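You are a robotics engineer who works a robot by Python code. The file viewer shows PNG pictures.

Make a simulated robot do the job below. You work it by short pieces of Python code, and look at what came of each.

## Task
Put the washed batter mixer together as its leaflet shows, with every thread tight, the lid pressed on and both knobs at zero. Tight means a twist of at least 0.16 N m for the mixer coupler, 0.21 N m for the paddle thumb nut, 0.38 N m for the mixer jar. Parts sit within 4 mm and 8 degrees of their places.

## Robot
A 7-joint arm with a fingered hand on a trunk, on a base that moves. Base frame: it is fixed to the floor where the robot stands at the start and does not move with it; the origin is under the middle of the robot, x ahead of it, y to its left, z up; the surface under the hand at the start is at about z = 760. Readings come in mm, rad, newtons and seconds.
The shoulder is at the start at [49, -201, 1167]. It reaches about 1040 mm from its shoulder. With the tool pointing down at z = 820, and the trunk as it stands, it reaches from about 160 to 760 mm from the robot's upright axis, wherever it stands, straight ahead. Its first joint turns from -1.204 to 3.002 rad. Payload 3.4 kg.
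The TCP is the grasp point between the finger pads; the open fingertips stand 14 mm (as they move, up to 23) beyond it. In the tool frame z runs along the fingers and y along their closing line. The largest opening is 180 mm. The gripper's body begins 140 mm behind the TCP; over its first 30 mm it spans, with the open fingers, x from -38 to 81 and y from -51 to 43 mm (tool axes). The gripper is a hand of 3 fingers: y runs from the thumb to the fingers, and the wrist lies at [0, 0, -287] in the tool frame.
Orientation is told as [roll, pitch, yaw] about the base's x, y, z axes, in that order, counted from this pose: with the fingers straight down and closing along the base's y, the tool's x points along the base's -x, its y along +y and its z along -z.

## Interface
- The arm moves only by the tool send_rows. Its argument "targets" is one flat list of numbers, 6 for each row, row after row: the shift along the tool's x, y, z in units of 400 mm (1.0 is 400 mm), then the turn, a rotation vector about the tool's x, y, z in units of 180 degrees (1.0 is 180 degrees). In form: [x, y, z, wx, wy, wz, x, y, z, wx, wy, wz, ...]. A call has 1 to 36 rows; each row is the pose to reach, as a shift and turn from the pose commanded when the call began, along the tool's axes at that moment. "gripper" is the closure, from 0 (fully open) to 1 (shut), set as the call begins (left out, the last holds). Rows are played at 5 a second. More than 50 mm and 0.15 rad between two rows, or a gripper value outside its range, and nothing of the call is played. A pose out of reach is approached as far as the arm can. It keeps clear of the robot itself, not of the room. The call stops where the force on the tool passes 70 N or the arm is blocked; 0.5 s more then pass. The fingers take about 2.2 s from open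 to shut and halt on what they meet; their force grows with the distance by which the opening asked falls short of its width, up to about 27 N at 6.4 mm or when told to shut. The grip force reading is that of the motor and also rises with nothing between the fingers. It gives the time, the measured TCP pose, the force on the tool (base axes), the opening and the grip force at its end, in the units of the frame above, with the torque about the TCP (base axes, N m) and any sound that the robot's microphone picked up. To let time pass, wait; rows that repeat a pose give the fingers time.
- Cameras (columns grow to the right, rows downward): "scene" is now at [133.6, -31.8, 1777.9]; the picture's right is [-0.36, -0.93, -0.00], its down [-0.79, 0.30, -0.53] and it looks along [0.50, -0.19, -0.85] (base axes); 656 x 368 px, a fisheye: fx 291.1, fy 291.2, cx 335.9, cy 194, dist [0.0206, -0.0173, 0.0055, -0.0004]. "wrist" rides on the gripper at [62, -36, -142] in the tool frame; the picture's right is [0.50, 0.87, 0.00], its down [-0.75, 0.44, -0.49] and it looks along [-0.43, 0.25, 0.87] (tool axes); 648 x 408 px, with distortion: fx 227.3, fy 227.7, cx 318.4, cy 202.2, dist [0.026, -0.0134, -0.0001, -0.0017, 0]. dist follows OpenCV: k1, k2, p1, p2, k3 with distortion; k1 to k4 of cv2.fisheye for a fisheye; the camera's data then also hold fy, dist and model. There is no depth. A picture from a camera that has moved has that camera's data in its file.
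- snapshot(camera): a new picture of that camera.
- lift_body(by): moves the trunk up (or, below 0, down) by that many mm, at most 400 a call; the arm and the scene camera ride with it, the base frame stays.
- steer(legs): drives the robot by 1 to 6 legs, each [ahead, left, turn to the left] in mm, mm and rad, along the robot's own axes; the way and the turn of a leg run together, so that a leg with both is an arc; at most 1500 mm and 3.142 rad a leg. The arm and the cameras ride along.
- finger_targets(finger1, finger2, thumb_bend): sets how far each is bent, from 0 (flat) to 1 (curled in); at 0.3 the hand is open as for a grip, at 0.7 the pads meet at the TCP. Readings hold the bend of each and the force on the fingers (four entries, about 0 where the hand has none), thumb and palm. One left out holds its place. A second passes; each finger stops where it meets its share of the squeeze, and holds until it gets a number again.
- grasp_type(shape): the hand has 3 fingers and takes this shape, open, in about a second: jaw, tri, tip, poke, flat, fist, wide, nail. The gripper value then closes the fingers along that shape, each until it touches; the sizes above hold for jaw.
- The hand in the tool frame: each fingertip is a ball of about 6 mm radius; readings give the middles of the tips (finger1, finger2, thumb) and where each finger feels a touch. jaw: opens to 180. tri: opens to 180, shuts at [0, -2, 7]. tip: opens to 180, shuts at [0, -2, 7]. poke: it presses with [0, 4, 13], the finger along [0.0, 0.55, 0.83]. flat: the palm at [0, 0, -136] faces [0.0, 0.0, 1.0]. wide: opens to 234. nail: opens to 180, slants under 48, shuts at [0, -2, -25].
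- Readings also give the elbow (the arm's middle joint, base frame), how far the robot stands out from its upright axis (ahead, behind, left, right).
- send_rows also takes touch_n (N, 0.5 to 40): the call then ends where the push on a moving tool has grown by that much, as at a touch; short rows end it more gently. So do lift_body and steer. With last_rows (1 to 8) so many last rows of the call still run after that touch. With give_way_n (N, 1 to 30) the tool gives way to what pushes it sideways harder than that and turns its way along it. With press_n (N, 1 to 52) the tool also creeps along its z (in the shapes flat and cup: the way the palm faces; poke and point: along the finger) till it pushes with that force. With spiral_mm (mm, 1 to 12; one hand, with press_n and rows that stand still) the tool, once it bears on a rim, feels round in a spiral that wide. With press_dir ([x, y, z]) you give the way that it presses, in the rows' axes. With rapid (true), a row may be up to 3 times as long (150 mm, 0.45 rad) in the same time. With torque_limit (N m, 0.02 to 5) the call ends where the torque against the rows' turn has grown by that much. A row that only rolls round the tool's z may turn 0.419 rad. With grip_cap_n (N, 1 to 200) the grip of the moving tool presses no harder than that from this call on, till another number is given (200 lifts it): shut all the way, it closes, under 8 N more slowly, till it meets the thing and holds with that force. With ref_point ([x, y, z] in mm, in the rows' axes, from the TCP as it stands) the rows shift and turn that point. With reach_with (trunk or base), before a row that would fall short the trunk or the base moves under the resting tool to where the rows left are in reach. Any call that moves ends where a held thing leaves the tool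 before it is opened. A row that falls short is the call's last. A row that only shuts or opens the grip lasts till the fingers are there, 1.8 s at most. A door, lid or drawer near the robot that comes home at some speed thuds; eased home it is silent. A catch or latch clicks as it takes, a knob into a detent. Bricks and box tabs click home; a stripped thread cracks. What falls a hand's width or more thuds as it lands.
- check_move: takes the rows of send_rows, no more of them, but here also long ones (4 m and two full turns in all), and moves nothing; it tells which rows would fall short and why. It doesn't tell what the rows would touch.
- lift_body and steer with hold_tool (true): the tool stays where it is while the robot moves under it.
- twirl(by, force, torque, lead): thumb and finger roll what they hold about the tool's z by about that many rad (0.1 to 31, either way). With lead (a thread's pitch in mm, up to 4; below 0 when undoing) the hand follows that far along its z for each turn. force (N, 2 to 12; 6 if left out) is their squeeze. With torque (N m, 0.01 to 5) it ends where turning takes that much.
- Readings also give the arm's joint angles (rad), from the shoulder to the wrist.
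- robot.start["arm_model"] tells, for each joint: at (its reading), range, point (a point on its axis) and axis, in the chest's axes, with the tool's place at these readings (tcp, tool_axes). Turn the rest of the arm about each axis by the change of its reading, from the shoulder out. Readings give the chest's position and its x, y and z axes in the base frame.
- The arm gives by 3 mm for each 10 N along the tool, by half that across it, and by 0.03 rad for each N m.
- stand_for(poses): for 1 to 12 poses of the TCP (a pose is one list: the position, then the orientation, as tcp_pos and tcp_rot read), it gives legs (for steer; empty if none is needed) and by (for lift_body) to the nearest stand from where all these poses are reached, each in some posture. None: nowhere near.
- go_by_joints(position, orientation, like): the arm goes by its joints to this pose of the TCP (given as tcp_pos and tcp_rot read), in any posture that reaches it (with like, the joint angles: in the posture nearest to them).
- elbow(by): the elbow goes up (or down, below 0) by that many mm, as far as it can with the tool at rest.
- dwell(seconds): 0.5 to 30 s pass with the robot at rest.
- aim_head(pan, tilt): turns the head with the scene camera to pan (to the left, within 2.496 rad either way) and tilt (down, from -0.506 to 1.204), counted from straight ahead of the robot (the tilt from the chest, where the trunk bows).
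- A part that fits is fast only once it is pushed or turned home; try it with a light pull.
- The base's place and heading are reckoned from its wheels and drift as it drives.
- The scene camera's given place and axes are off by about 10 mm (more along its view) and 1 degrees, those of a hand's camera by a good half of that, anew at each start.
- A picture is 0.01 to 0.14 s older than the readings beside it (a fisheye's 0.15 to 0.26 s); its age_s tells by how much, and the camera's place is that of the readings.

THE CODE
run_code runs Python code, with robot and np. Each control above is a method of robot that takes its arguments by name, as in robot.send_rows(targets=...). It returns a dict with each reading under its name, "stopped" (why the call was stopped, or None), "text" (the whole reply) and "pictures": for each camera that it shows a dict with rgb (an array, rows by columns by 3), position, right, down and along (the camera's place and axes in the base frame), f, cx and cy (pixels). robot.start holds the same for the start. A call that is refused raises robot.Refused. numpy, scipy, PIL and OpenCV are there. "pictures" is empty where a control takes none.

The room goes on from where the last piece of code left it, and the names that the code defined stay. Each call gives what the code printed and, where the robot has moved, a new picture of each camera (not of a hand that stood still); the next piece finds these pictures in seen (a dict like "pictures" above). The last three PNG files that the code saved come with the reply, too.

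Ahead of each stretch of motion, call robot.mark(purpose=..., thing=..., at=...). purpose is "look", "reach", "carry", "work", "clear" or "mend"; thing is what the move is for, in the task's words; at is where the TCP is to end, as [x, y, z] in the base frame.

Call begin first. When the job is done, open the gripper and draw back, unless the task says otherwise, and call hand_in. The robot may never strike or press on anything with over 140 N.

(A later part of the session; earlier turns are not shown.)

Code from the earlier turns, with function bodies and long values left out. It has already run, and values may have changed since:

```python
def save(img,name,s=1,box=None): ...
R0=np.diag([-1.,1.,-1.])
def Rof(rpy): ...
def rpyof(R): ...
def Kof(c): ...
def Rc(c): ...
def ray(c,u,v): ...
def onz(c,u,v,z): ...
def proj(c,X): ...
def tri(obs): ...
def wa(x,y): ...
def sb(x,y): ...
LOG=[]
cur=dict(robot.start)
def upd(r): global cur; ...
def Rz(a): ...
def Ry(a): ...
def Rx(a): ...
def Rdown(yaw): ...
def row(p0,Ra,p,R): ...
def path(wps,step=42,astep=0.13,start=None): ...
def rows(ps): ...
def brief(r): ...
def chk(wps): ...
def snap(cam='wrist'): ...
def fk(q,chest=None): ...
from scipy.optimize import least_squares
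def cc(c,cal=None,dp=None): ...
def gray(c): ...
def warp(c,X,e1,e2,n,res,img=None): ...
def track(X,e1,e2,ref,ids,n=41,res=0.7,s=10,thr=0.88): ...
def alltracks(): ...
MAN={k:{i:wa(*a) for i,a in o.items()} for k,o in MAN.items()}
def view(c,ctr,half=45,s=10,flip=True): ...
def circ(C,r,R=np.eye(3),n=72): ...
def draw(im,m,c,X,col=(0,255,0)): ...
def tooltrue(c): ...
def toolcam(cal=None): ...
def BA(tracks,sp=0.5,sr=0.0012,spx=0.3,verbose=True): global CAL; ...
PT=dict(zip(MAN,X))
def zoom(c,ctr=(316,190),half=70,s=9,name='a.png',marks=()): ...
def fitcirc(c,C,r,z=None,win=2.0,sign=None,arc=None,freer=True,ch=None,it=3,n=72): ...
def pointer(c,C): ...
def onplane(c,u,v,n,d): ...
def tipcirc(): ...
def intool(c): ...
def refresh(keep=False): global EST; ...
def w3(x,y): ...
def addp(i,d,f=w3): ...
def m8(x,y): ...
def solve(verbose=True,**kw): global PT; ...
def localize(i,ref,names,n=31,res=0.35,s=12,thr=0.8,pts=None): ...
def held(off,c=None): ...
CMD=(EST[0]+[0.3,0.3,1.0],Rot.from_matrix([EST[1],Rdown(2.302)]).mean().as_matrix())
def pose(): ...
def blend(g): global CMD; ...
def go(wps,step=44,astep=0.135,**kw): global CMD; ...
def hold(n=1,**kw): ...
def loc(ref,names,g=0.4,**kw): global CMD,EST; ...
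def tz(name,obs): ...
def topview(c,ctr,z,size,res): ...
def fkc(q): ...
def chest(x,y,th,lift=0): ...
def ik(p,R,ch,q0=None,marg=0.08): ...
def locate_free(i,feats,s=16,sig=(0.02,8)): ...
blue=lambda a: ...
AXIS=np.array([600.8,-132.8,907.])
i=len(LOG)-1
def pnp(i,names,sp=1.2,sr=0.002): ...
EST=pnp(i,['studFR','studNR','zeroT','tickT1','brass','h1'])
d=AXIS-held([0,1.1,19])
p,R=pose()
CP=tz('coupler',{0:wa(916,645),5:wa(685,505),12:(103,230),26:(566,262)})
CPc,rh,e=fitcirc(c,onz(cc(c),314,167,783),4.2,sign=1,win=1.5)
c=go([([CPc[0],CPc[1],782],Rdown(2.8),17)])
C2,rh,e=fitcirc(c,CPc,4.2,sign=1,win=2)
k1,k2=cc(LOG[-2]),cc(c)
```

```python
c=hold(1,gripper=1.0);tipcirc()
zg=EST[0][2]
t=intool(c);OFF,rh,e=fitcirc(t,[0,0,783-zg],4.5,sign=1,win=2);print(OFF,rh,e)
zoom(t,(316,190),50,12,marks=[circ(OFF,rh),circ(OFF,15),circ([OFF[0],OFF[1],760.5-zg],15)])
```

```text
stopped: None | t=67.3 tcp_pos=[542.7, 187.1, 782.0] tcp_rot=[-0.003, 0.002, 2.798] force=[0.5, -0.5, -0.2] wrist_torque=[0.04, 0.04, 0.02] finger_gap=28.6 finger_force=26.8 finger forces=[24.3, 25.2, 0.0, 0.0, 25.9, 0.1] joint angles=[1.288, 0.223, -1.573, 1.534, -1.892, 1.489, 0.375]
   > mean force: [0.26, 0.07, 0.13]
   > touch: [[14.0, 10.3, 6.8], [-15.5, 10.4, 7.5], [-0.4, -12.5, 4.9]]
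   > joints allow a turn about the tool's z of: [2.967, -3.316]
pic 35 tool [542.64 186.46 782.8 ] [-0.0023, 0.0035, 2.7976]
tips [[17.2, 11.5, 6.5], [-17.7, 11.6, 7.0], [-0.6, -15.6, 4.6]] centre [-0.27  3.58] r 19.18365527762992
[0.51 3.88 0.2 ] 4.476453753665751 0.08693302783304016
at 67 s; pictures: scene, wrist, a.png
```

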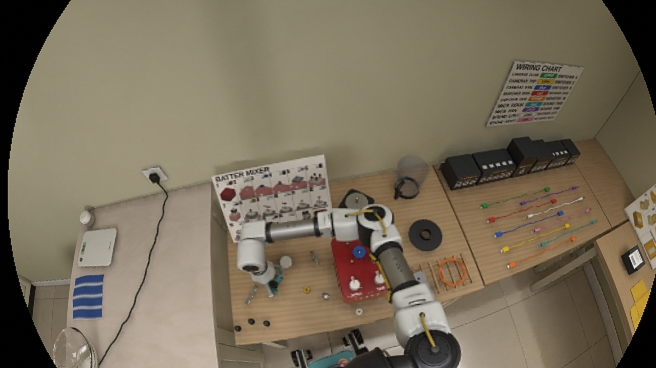

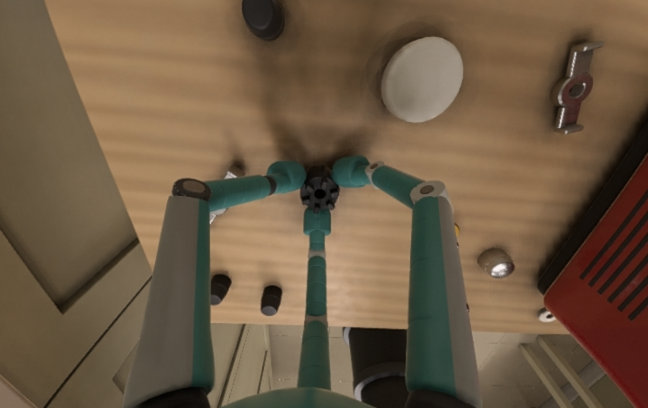

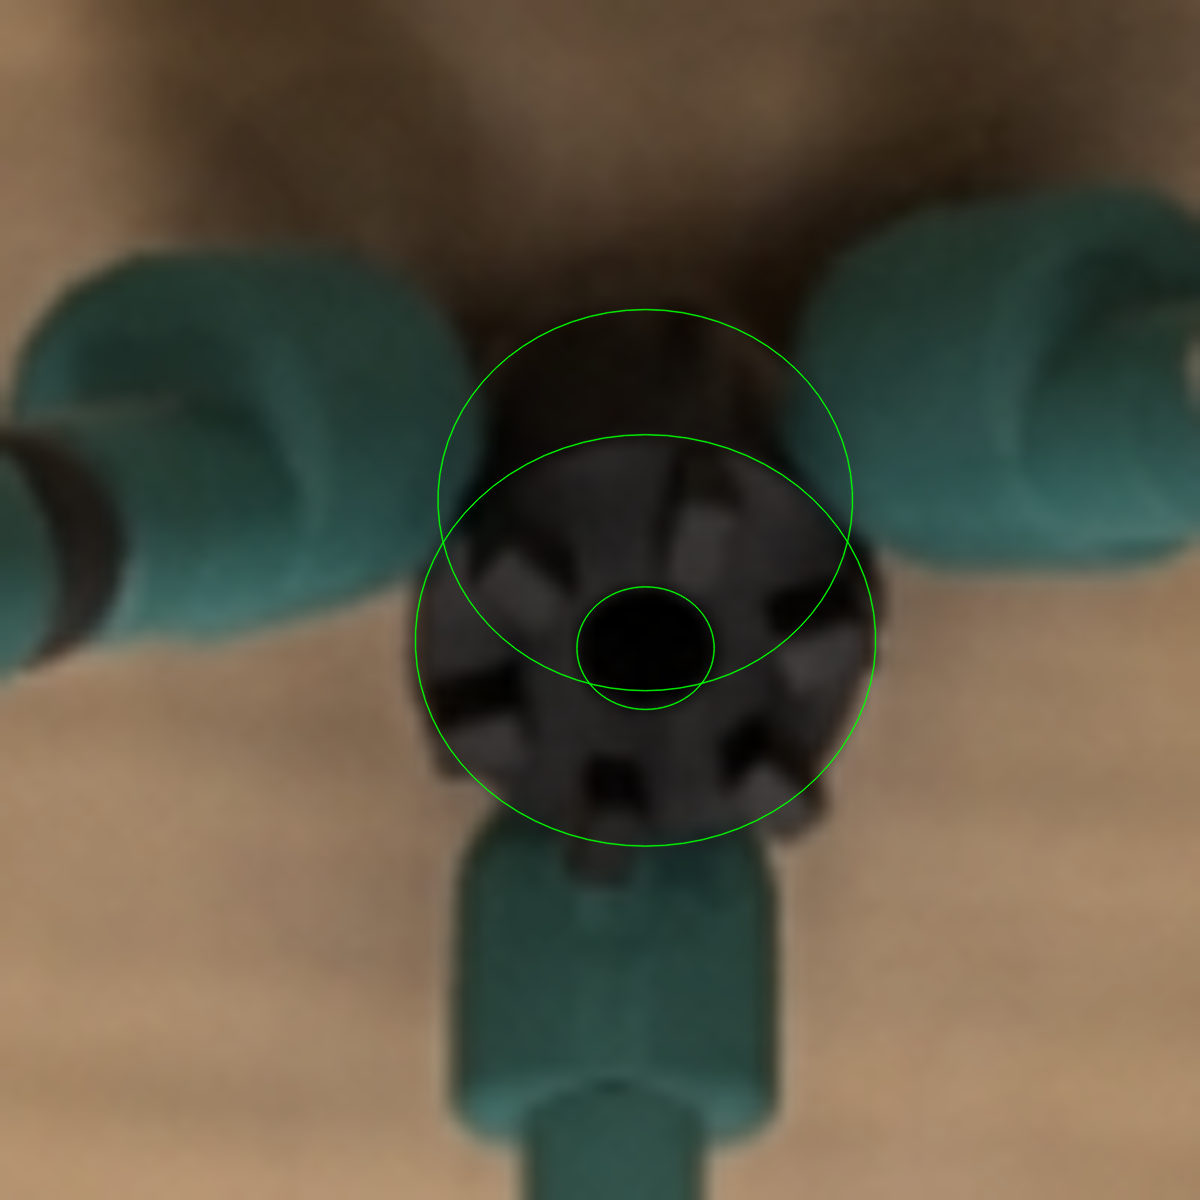

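```python
DR=np.array([1.8,-1.7,0]);OFF=np.array([0.45,3.8,0.2]);yaw=5.35
tg=np.r_[(AXIS+DR-Rz(yaw)@OFF)[:2],938]
robot.mark(purpose='carry',thing='mixer coupler',at=[tg[0],tg[1],925])
p,R=pose()
c=go([(p+[0,-5,70],Rdown(3.1)),([565,80,945],Rdown(3.95)),([592,-85,968],Rdown(5.0)),(tg+[0,0,20],Rdown(yaw)),(tg,Rdown(yaw),10)])
save(c['rgb'],'a.png',3)
```

```text
stopped: None | t=72.4 tcp_pos=[598.5, -136.4, 938.5] tcp_rot=[-0.004, 0.004, -0.934] force=[0.7, -0.7, -0.2] wrist_torque=[0.0, 0.01, 0.01] finger_gap=28.8 finger_force=26.6 finger forces=[26.9, 27.4, 0.0, 0.1, 22.4, 0.0] joint angles=[1.473, 1.112, -1.433, 2.047, -1.62, 1.614, -2.571]
   > touch: [[13.0, 10.4, 6.3], [-14.0, 9.8, 6.8], [0.0, -12.7, 5.0]]
   > joints allow a turn about the tool's z of: [5.585, -0.349]
pic 36 tool [ 598.6  -136.18  939.86] [-0.0015, 0.003, -0.9345]
   err [-0.68  0.22  1.86]
at 72 s; pictures: scene, wrist, a.png
```

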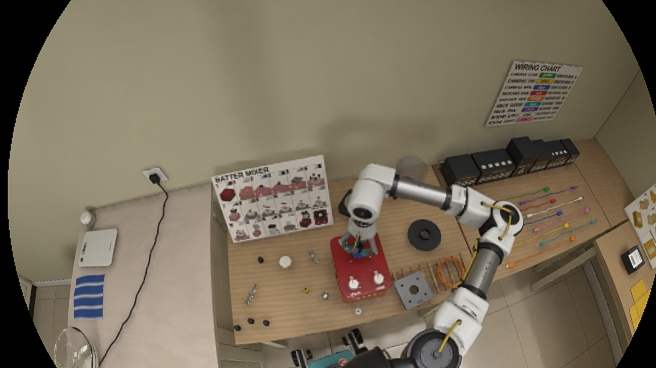

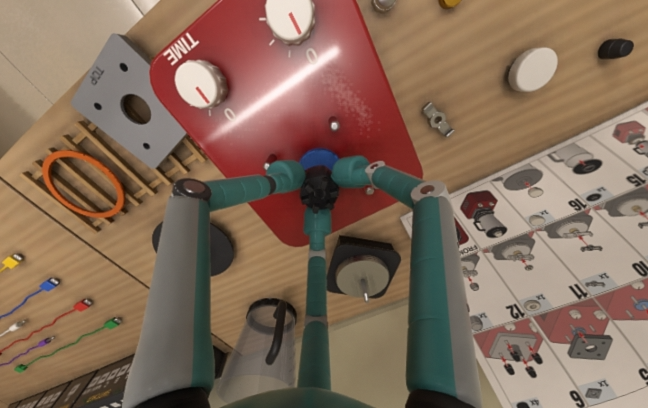

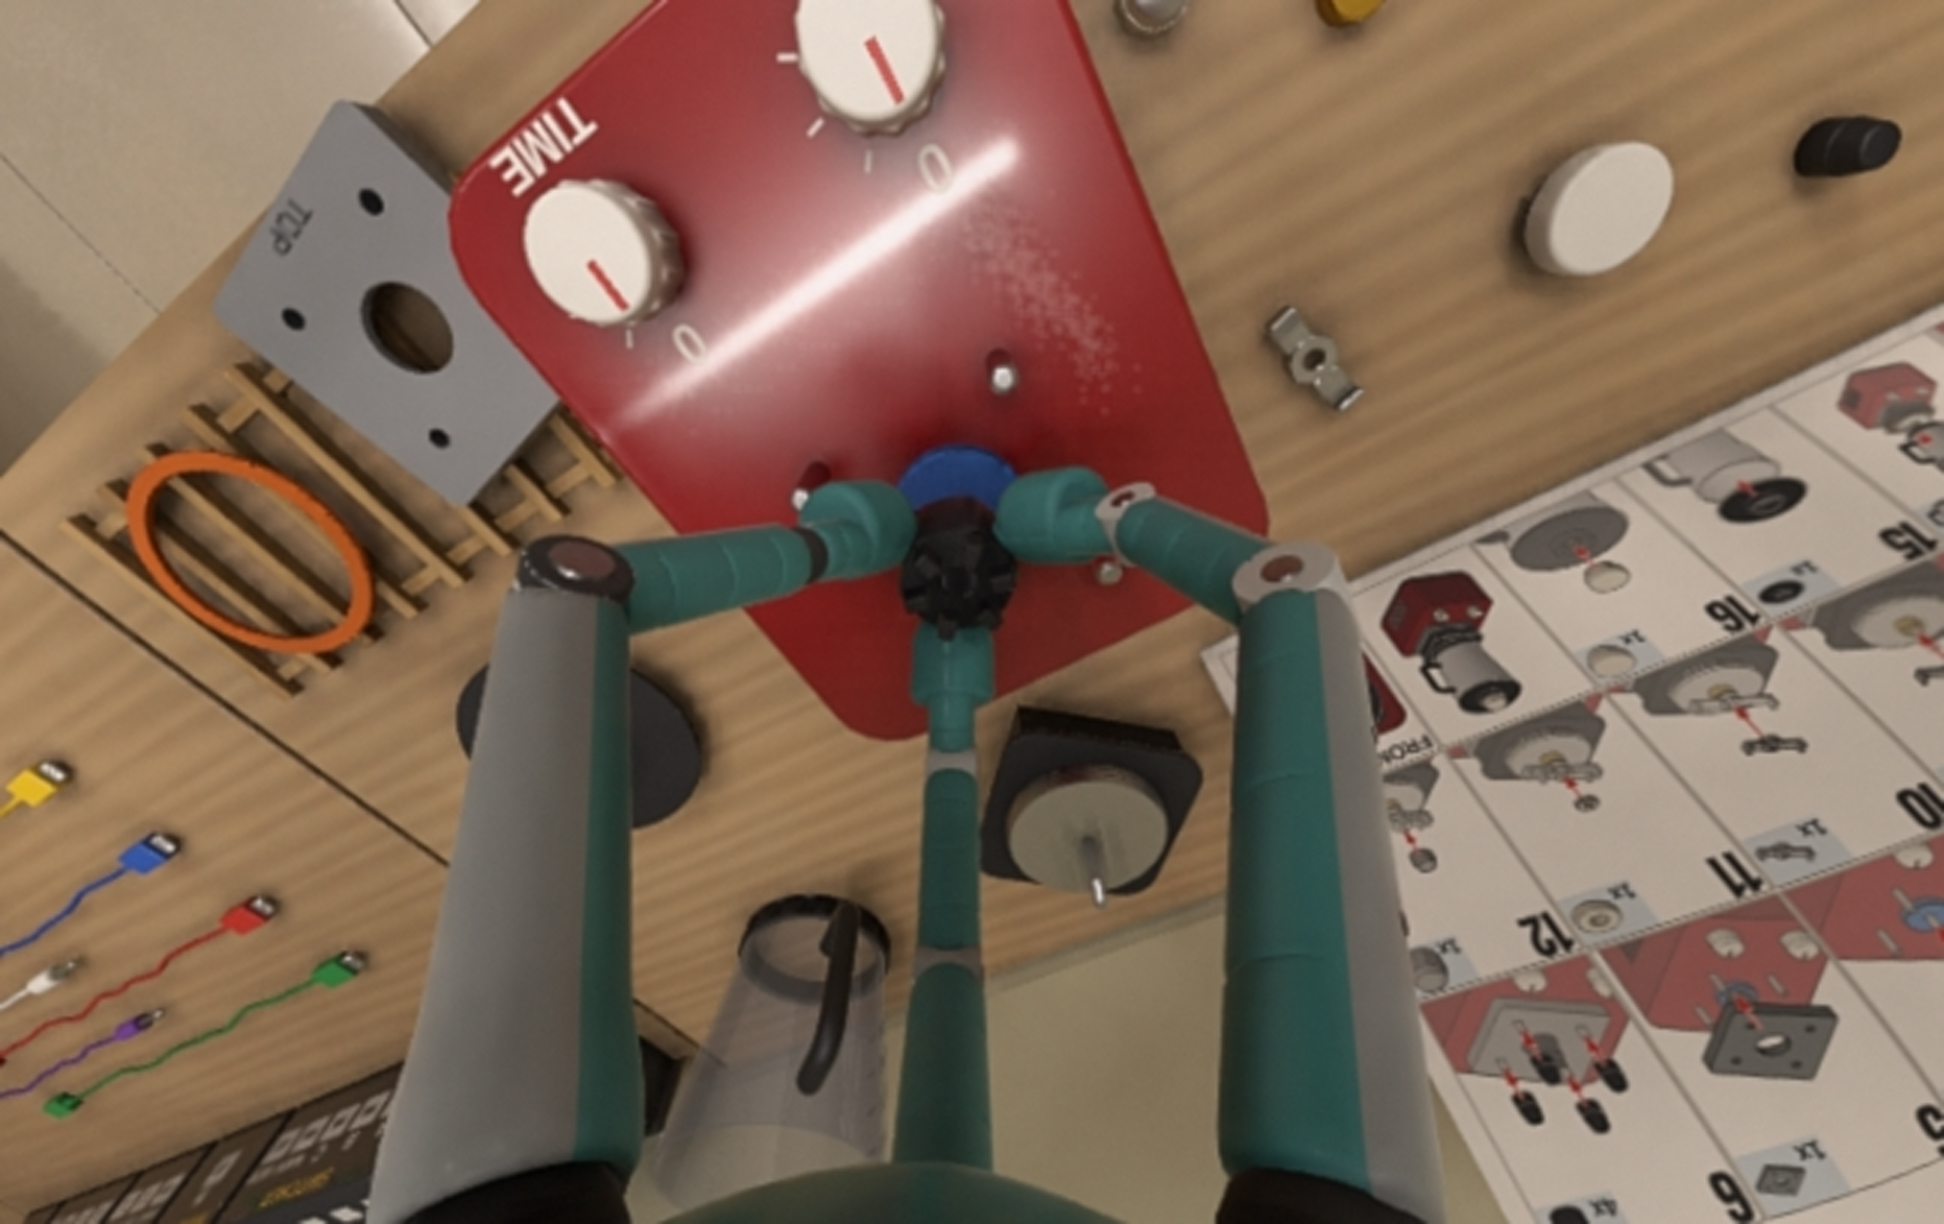

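```python
i=len(LOG)-1
addp(i,{'studNL':(1003,378),'studNR':(800,497),'studFL':(1108,572),'zeroS':(937,168),'zeroT':(691,346),'tickT1':(629,340),'h1':(439,438),'h3':(371,202),'h2':(293,319),'padS':(1313,357)})
def pnp(i,names,sp=1.2,sr=0.002,prior=None):
    prior=-DR if prior is None else prior
    c=LOG[i];X=np.array([PT[k] for k in names]);U=np.array([MAN[k][i] for k in names])
    f=lambda dp:np.r_[((proj(cc(c,None,dp),X)-U)/0.3).ravel(),dp[:3]/sr,(dp[3:]-prior)/sp]
    s_=least_squares(f,np.zeros(6),loss='soft_l1',x_scale=[.001]*3+[1]*3);c['dp']=s_.x
    print('pnp',np.degrees(s_.x[:3]),s_.x[3:],dict(zip(names,np.round(s_.fun[:-6].reshape(-1,2)*.3,1).tolist())));return tooltrue(c)
E=pnp(i,['studNL','studNR','studFL','zeroS','zeroT','tickT1','h1','h3','padS'])
print(held([OFF[0],OFF[1],-22.3]),AXIS)
a0=np.arctan2(*(cc(c)['position']-AXIS)[1::-1])
print(fitcirc(c,[600.8,-132.8,893.2],21.2,sign=-1,win=2,ch=lambda a:a[...,2],arc=lambda a:np.cos(a-a0)>0.45,freer=False))
t=intool(c);print(fitcirc(t,OFF,4.5,sign=1,win=1.5))
zoom(c,(316,175),50,12,marks=[circ([600.8,-132.8,893.2],21.2),circ(held(OFF),4.5)])
```

```text
pnp [-0.12 -0.23  0.11] [-1.03  1.36 -0.08] {'studNL': [0.3, -0.0], 'studNR': [0.5, 1.2], 'studFL': [0.4, -0.2], 'zeroS': [-0.8, 0.1], 'zeroT': [-0.3, -0.6], 'tickT1': [-0.3, -1.0], 'h1': [0.3, -0.0], 'h3': [-0.0, 0.3], 'padS': [-0.2, 1.1]}
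[ 600.91 -132.92  917.48] [ 600.8 -132.8  907. ]
(array([ 600.41, -132.91,  893.2 ]), np.float64(21.2), np.float64(0.2947465251196419))
(array([-0.22,  3.13,  0.2 ]), np.float64(3.3514030412632643), np.float64(0.25633097255533444))
at 72 s; pictures: a.png
```

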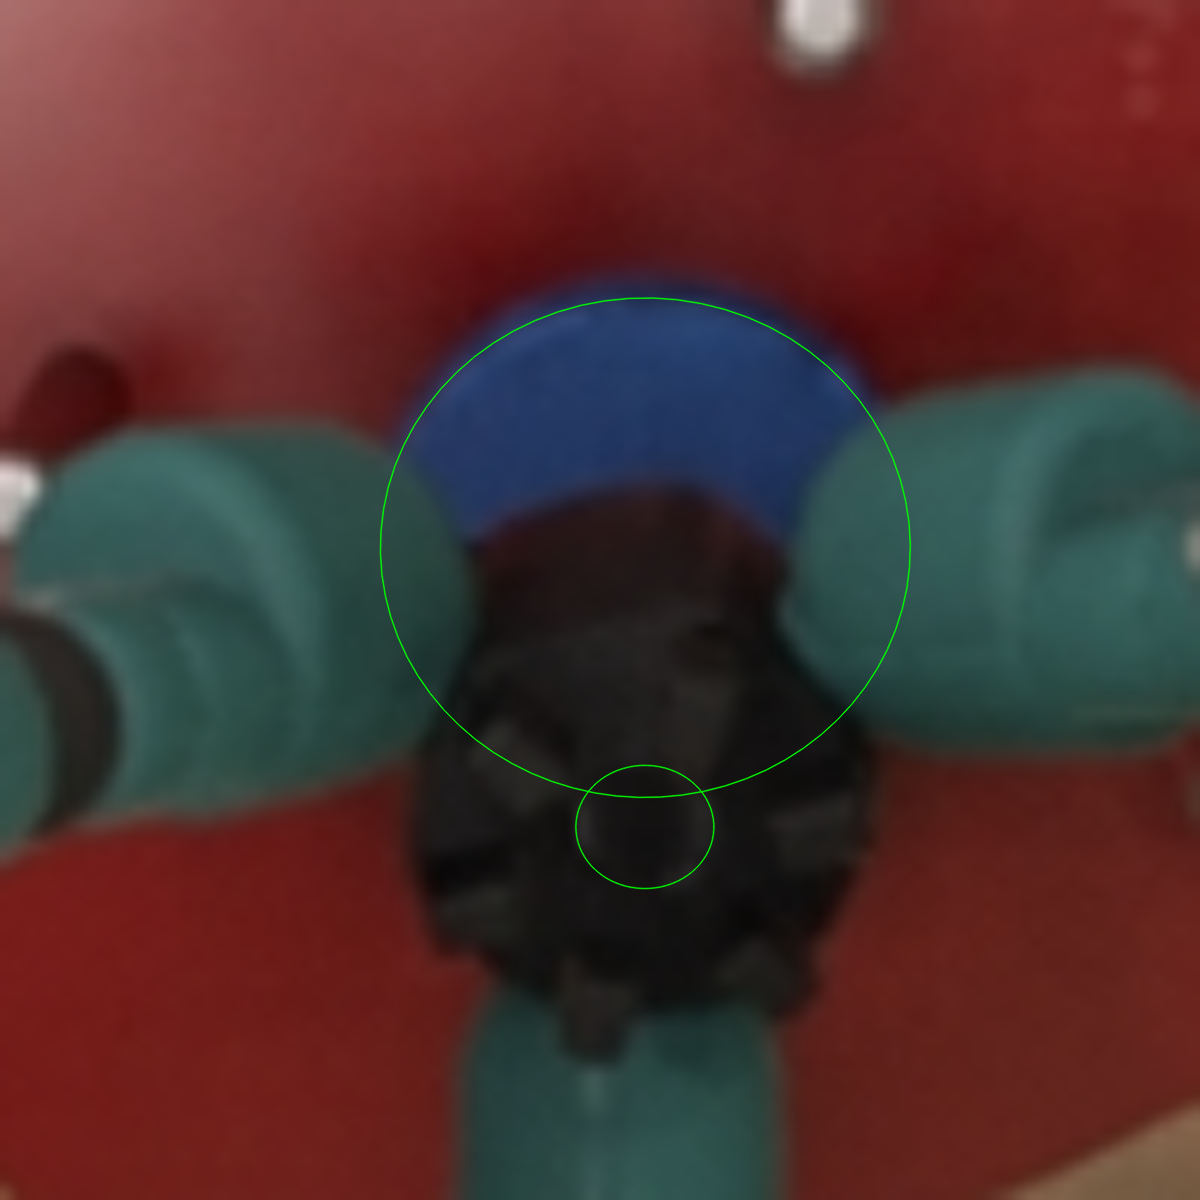

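```python
p,R=pose()
c=go([(p+[0,0,-6],R,6),(p+[0,0,-25],R,2.5)],touch_n=3)
print('bottom',held([OFF[0],OFF[1],-22.3])-DR);tipcirc()
zoom(c,(316,175),50,12)
```

```text
stopped: stopped in row 7: the force on the tool changed by as much as was asked; the commanded pose now lies on the row's line, as far along as the tool got | t=74.2 tcp_pos=[600.3, -136.3, 922.8] tcp_rot=[-0.002, 0.004, -0.934] force=[1.2, 2.9, -0.3] wrist_torque=[0.03, -0.02, 0.01] finger_gap=28.8 finger_force=27.0 finger forces=[28.1, 27.8, 0.1, 0.0, 21.1, 0.0] joint angles=[1.445, 1.115, -1.442, 2.046, -1.646, 1.587, -2.576]
   > touch: [[13.7, 10.1, 6.1], [-14.3, 10.6, 7.0], [0.4, -13.1, 5.2]]
   > joints allow a turn about the tool's z of: [5.585, -0.349]
   > stopped in row 7: the force on the tool changed by as much as was asked; the commanded pose now lies on the row's line, as far along as the tool got
pic 37 tool [ 600.28 -134.62  922.37] [-0.0009, 0.0048, -0.9361]
   err [1.24 1.71 8.72]
bottom [ 601.73 -130.95  900.07]
tips [[17.0, 11.0, 6.2], [-17.7, 11.6, 7.0], [-0.6, -15.6, 4.6]] centre [-0.49  3.45] r 19.047329297215708
at 74 s; pictures: scene, wrist, a.png
```

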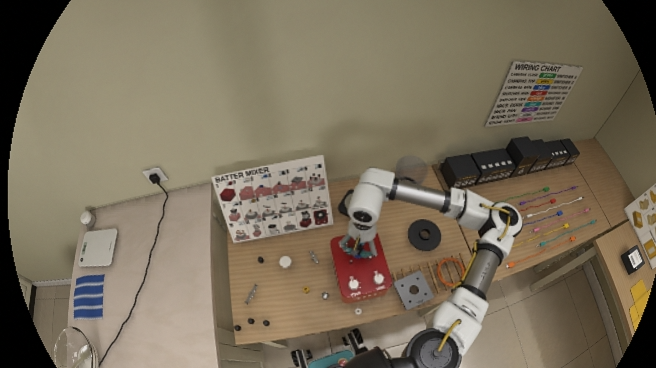

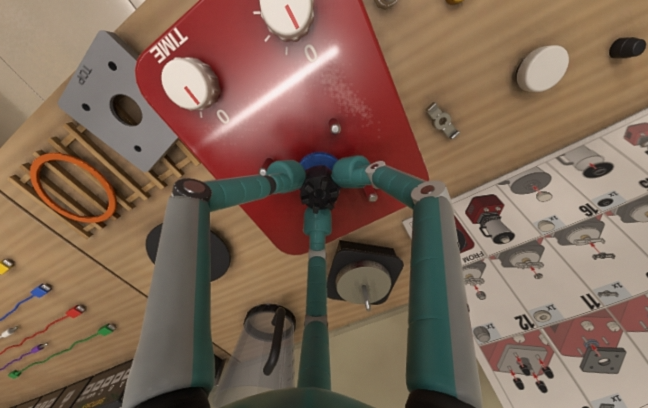

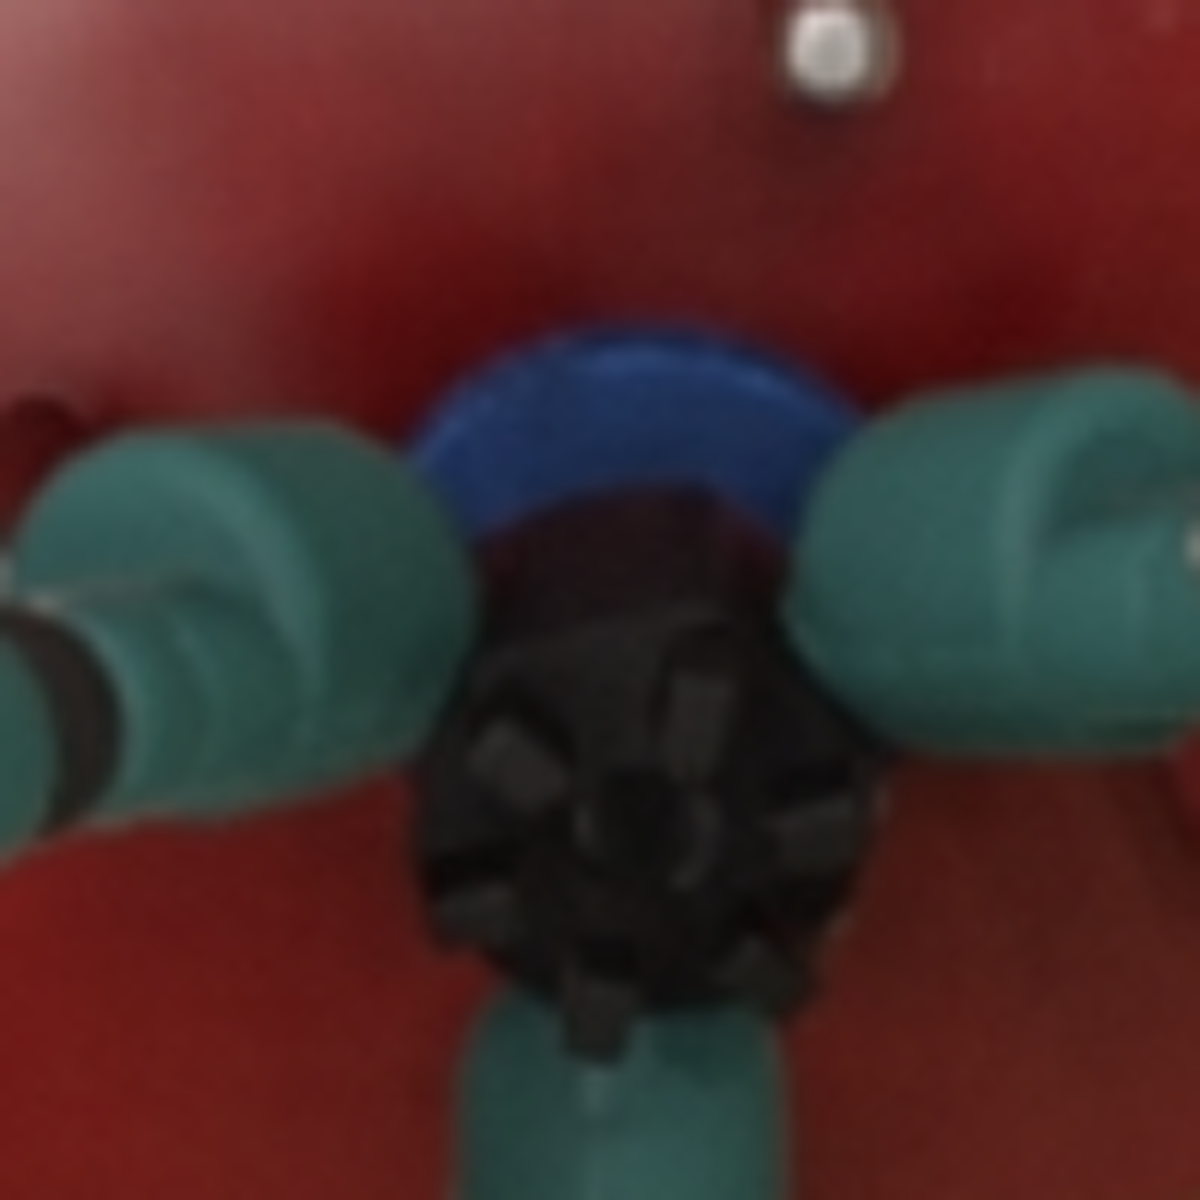

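```python
def screw(ang,per,off,press=4,tl=0.1,**kw):
    n=int(np.ceil(abs(ang)/per-1e-6));assert n<=36
    T=[]
    for k in range(1,n+1):
        a=ang*k/n;a=(a+np.pi)%(2*np.pi)-np.pi;T+=[0,0,0,0,0,a/np.pi]
    j0=cur['joint angles'][6];z0=(cur['tcp_pos'][2]+EST[0][2])/2
    args=dict(targets=T,ref_point=[-float(off[0]),float(off[1]),0.],**kw)
    if press: args['press_n']=press
    if tl: args['torque_limit']=tl
    r=upd(robot.send_rows(**args));brief(r);c=refresh();blend(1)
    print('turned',cur['joint angles'][6]-j0,'dz',(cur['tcp_pos'][2]+EST[0][2])/2-z0);return c
robot.mark(purpose='work',thing='mixer coupler',at=[602,-134,916])
c=screw(3.0,0.25,OFF,press=4,tl=0.09)
print('bottom',held([OFF[0],OFF[1],-22.3])-DR);tipcirc()
zoom(c,(316,175),50,12)
```

```text
stopped: None | t=77.2 tcp_pos=[604.4, -132.1, 917.8] tcp_rot=[0.003, -0.003, 2.349] force=[-3.6, 0.2, 2.6] wrist_torque=[-0.02, 0.03, 0.04] finger_gap=27.8 finger_force=27.0 finger forces=[27.0, 29.8, 0.1, 0.1, 20.5, 0.0] joint angles=[1.316, 1.087, -1.297, 2.023, -1.688, 1.644, 0.412]
   > touch: [[13.5, 10.0, 6.7], [-15.9, 8.8, 5.8], [0.3, -13.0, 5.6]]
   > joints allow a turn about the tool's z of: [2.618, -3.316]
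pic 38 tool [ 605.74 -131.62  918.71] [0.0023, -0.002, 2.3493]
turned 2.988 dz -4.330360578753812
bottom [ 600.85 -132.28  896.42]
tips [[16.3, 11.0, 6.1], [-17.7, 11.6, 7.0], [-0.6, -16.5, 6.5]] centre [-0.85  2.6 ] r 19.10041121480499
at 77 s; pictures: scene, wrist, a.png
```

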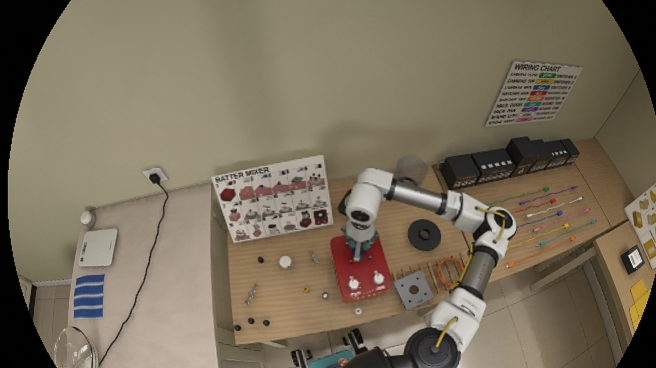

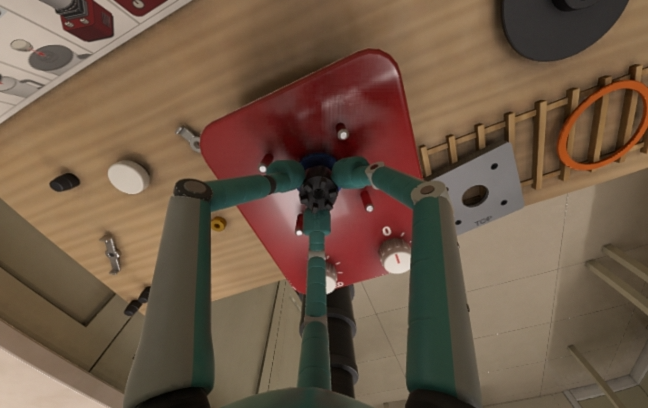

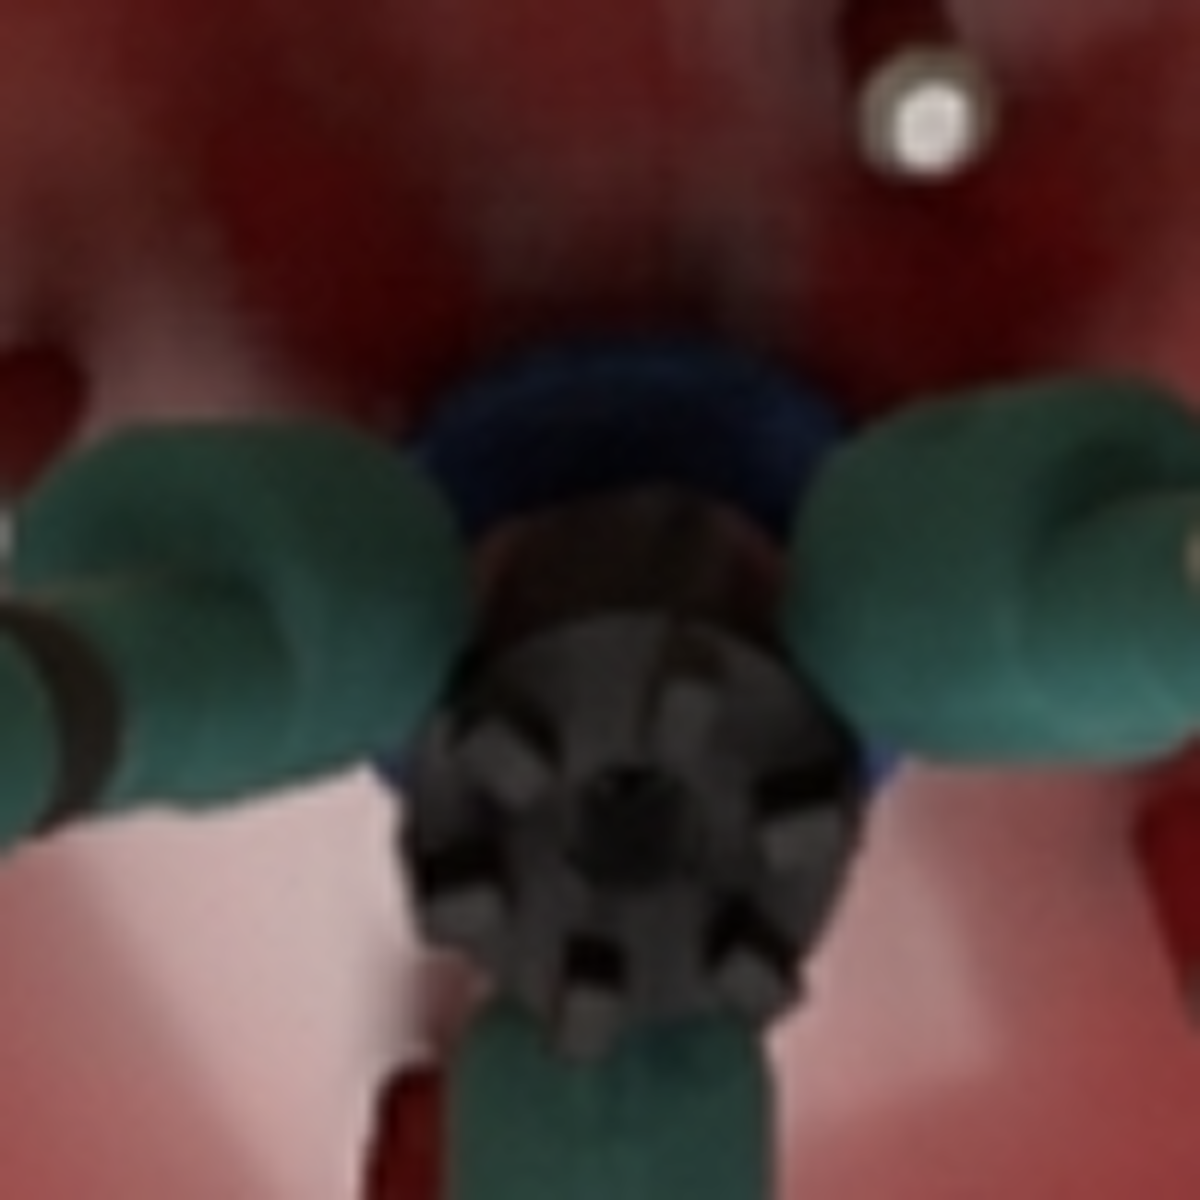

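```python
c=screw(2.45,0.14,[0.8,3.0],press=4,tl=0.10)
print('bottom',held([OFF[0],OFF[1],-22.3])-DR);tipcirc()
zoom(c,(316,175),50,12)
```

```text
stopped: None | t=81.6 tcp_pos=[602.1, -135.7, 917.8] tcp_rot=[0.0, 0.001, -0.103] force=[0.1, 1.5, 3.3] wrist_torque=[0.01, 0.01, 0.05] finger_gap=27.7 finger_force=27.3 finger forces=[29.1, 28.8, 0.1, 0.1, 20.0, 0.0] joint angles=[1.201, 1.086, -1.159, 2.037, -1.721, 1.696, 2.855]
   > touch: [[13.8, 10.1, 6.5], [-14.6, 10.2, 5.5], [-0.3, -13.0, 6.3]]
   > joints allow a turn about the tool's z of: [0.175, -5.76]
pic 39 tool [ 600.58 -135.83  917.76] [-0.0003, 0.0021, -0.1037]
turned 2.443 dz -0.47487279163806306
bottom [ 599.57 -130.4   895.46]
tips [[17.2, 10.6, 5.6], [-16.9, 10.7, 6.2], [-0.6, -16.5, 6.5]] centre [0.13 2.42] r 18.9329103194162
at 82 s; pictures: scene, wrist, a.png
```

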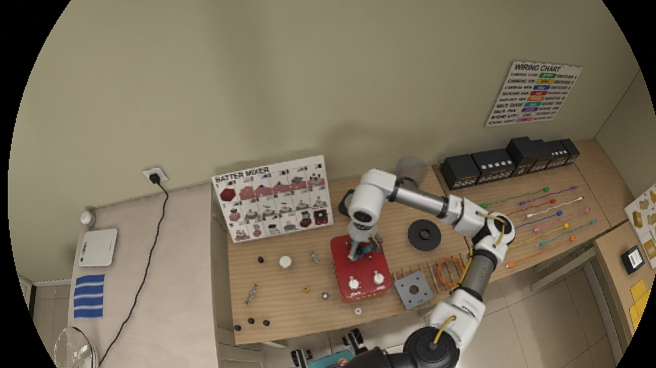

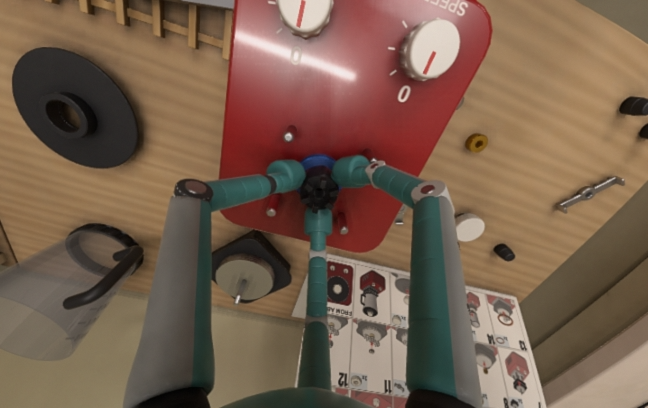

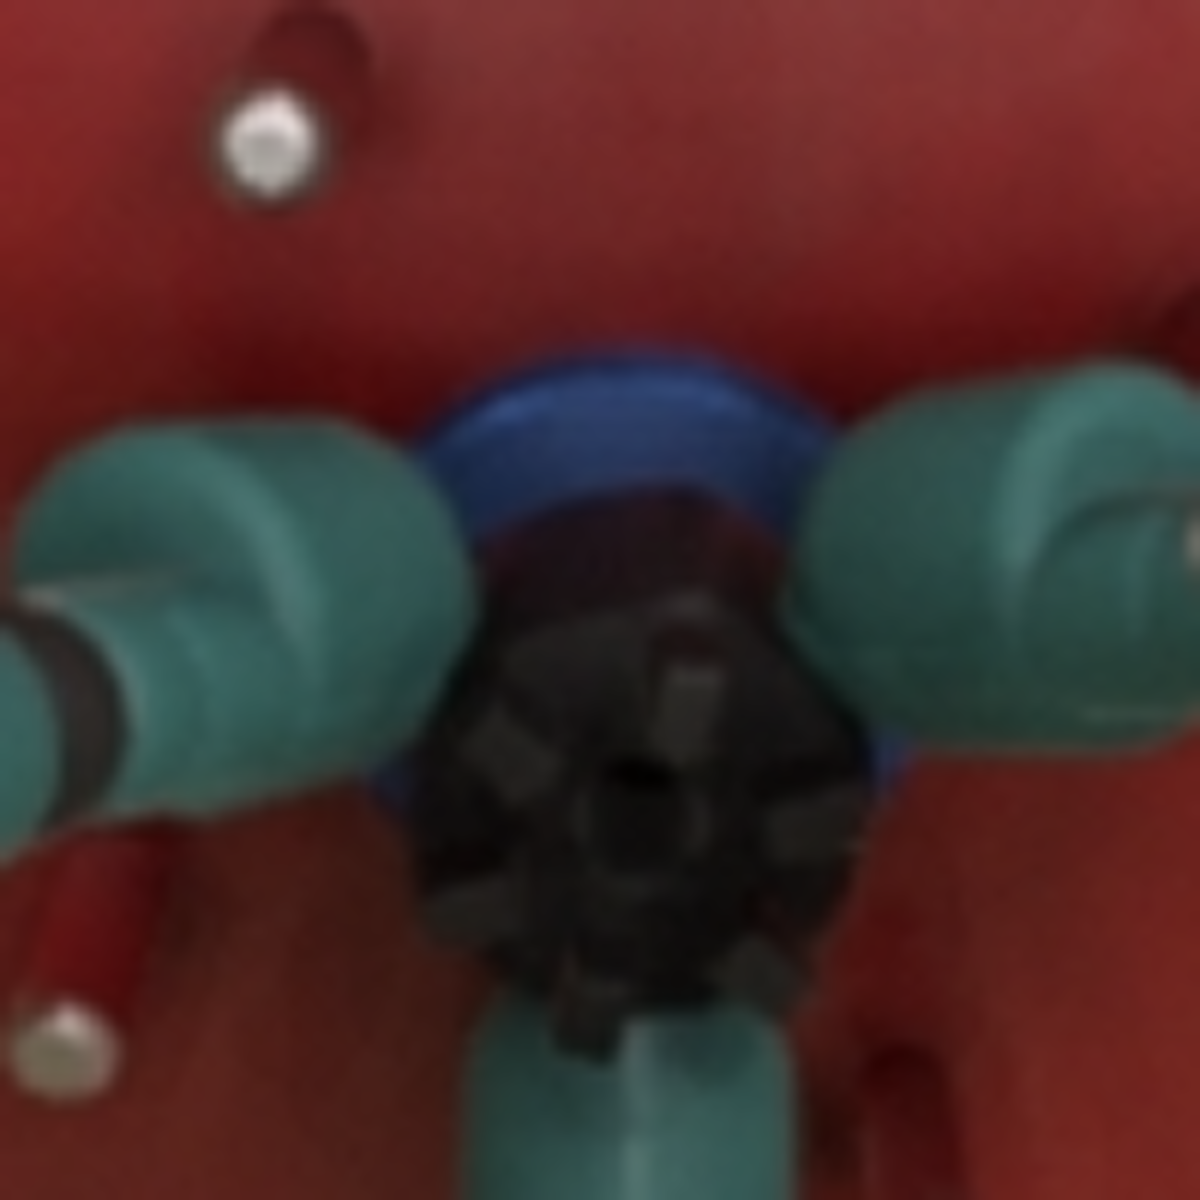

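```python
def rewind(ang,off,g,dz=0):
    "open, and turn back about the part's axis, centring the tool on it"
    global CMD
    hold(1,gripper=g)
    p,R=pose();ctr=p+R@R0@np.array([off[0],off[1],0.]);n=int(np.ceil(ang/0.41));T=[]
    sh=R.T@(ctr-p+[0,0,dz])
    for k in range(1,n+1):
        a=(-ang*k/n+np.pi)%(2*np.pi)-np.pi;T+=[*(sh/400),0,0,a/np.pi]
    T=list(sh/400)+[0,0,0]+T
    r=upd(robot.send_rows(targets=[float(x) for x in T]));brief(r);c=refresh();blend(1);return c
c=rewind(5.24,[0.3,2.7],0.775,dz=0.8)
c=hold(1,gripper=1.0);tipcirc()
zoom(c,(316,175),50,12)
```

```text
stopped: None | t=83.1 tcp_pos=[601.5, -136.6, 914.4] tcp_rot=[-0.002, 0.003, -0.1] force=[0.3, 0.7, 0.4] wrist_torque=[0.04, 0.0, 0.04] finger_gap=41.4 finger_force=0.0 finger forces=[0.0, 0.0, 0.0, 0.0, 0.0, 0.0] joint angles=[1.199, 1.086, -1.162, 2.037, -1.724, 1.695, 2.852]
   > mean force: [0.21, 0.16, 1.11]
   > joints allow a turn about the tool's z of: [0.175, -5.76]
pic 40 tool [ 601.31 -136.9   915.81] [-0.0017, 0.0021, -0.0988]
stopped: None | t=86.5 tcp_pos=[602.4, -134.7, 915.8] tcp_rot=[0.004, 0.0, -1.141] force=[0.4, 0.4, -1.0] wrist_torque=[0.04, 0.01, -0.01] finger_gap=41.1 finger_force=0.0 finger forces=[0.0, 0.1, 0.0, 0.0, 0.1, 0.1] joint angles=[1.307, 1.096, -1.299, 2.037, -1.698, 1.634, -2.377]
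   > joints allow a turn about the tool's z of: [5.411, -0.524]
pic 41 tool [ 603.87 -133.96  917.42] [0.0038, 0.0003, -1.1406]
stopped: None | t=87.7 tcp_pos=[601.9, -134.7, 915.5] tcp_rot=[0.004, 0.0, -1.143] force=[-2.5, -1.0, -0.9] wrist_torque=[0.03, 0.02, 0.0] finger_gap=28.8 finger_force=21.9 finger forces=[16.7, 15.9, 0.0, 0.0, 19.2, 0.0] joint angles=[1.307, 1.096, -1.299, 2.037, -1.698, 1.634, -2.374]
   > mean force: [-0.55, -0.13, 0.01]
   > touch: [[14.2, 9.3, 7.1], [-13.6, 8.5, 5.7], [0.1, -16.2, 5.5]]
   > joints allow a turn about the tool's z of: [5.411, -0.524]
pic 42 tool [ 603.13 -134.16  916.88] [0.0028, 0.0003, -1.1432]
tips [[17.0, 9.6, 7.3], [-15.3, 9.3, 6.5], [-0.1, -19.3, 5.9]] centre [ 0.94 -0.41] r 18.921402480006307
at 88 s; pictures: scene, wrist, a.png
```

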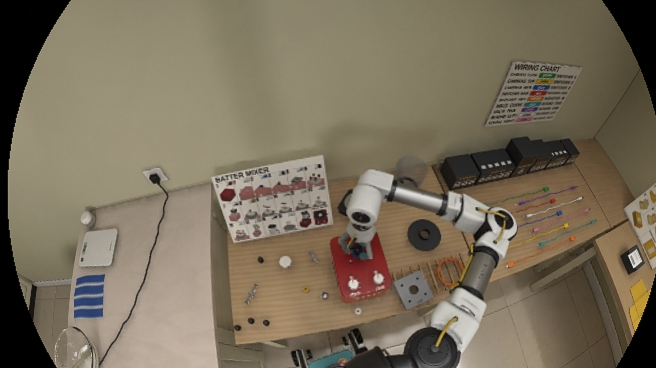

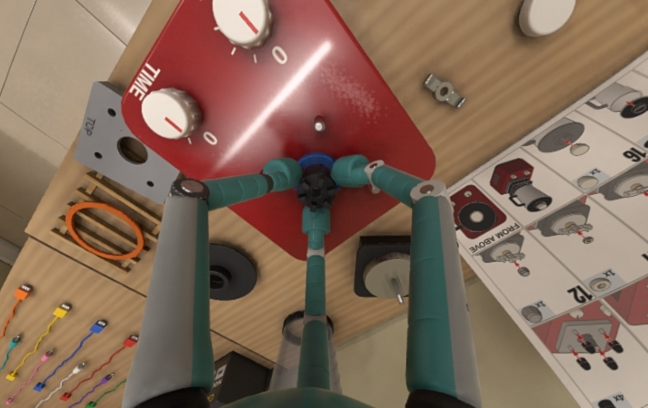

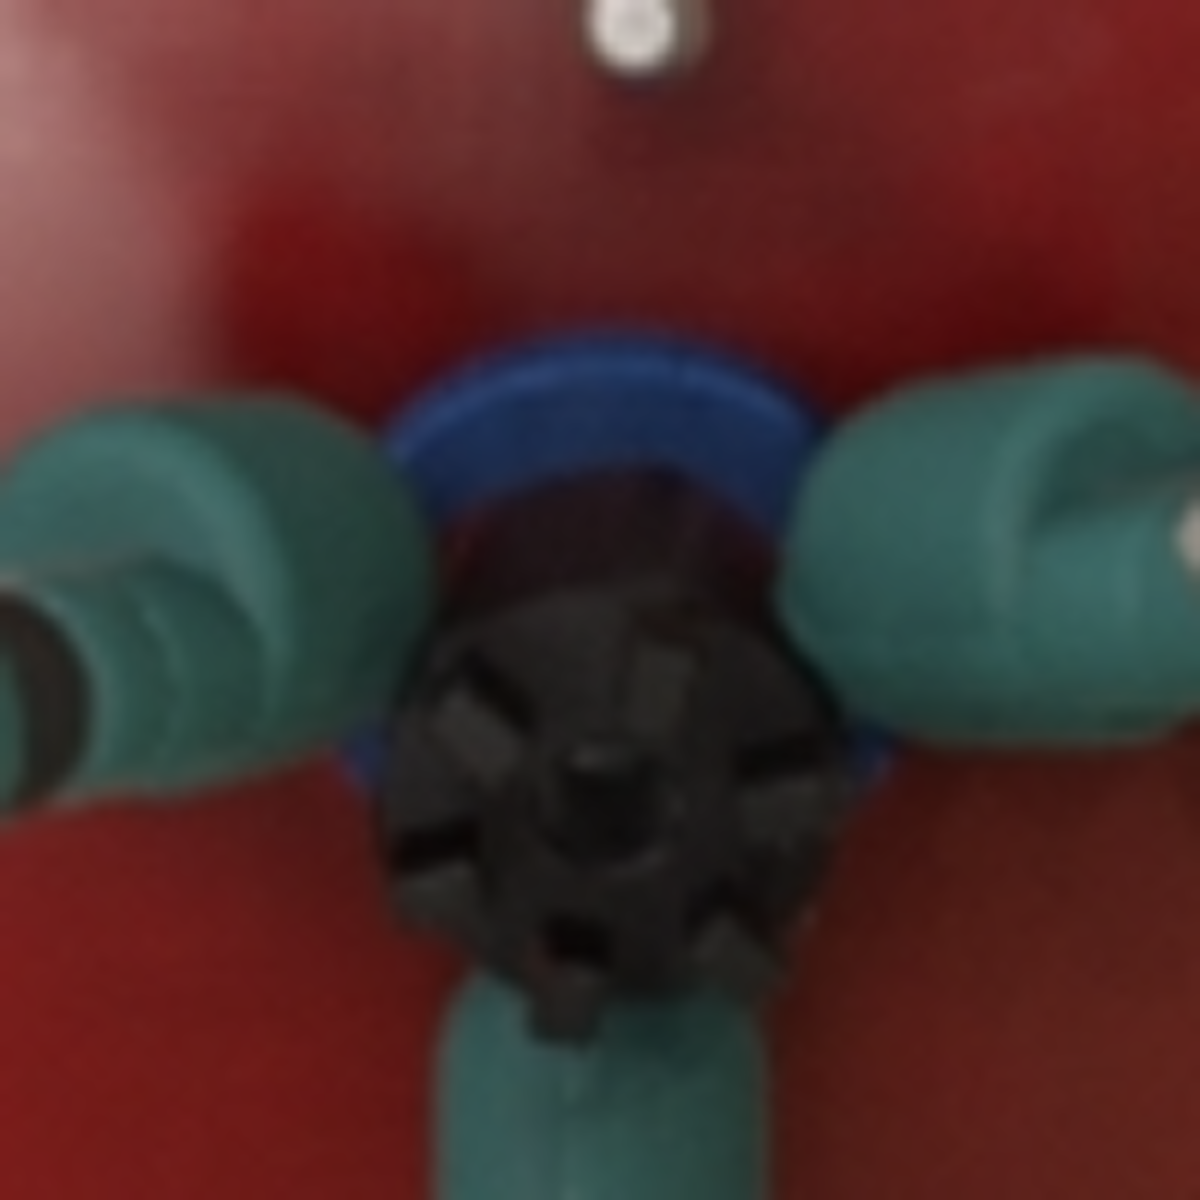

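```python
c=screw(5.0,0.14,[0,0],press=3,tl=0.10)
tipcirc();zoom(c,(316,175),50,12)
```

```text
stopped: None | t=95.4 tcp_pos=[602.4, -134.7, 915.0] tcp_rot=[0.005, -0.003, 0.134] force=[1.8, 0.0, 3.2] wrist_torque=[0.02, 0.0, 0.07] finger_gap=29.0 finger_force=26.5 finger forces=[27.3, 26.2, 0.0, 0.0, 25.7, 0.0] joint angles=[1.072, 1.054, -1.012, 2.037, -1.77, 1.751, 2.604]
   > touch: [[14.2, 9.4, 5.7], [-13.3, 7.6, 5.9], [0.1, -15.4, 6.3]]
   > joints allow a turn about the tool's z of: [0.349, -5.585]
pic 43 tool [ 604.96 -134.27  915.27] [0.0049, -0.003, 0.1326]
turned 4.978 dz -1.0581872694779122
tips [[17.3, 9.9, 6.1], [-15.3, 9.3, 6.5], [0.3, -18.0, 6.0]] centre [1.17 0.6 ] r 18.621907175254847
at 95 s; pictures: scene, wrist, a.png
```

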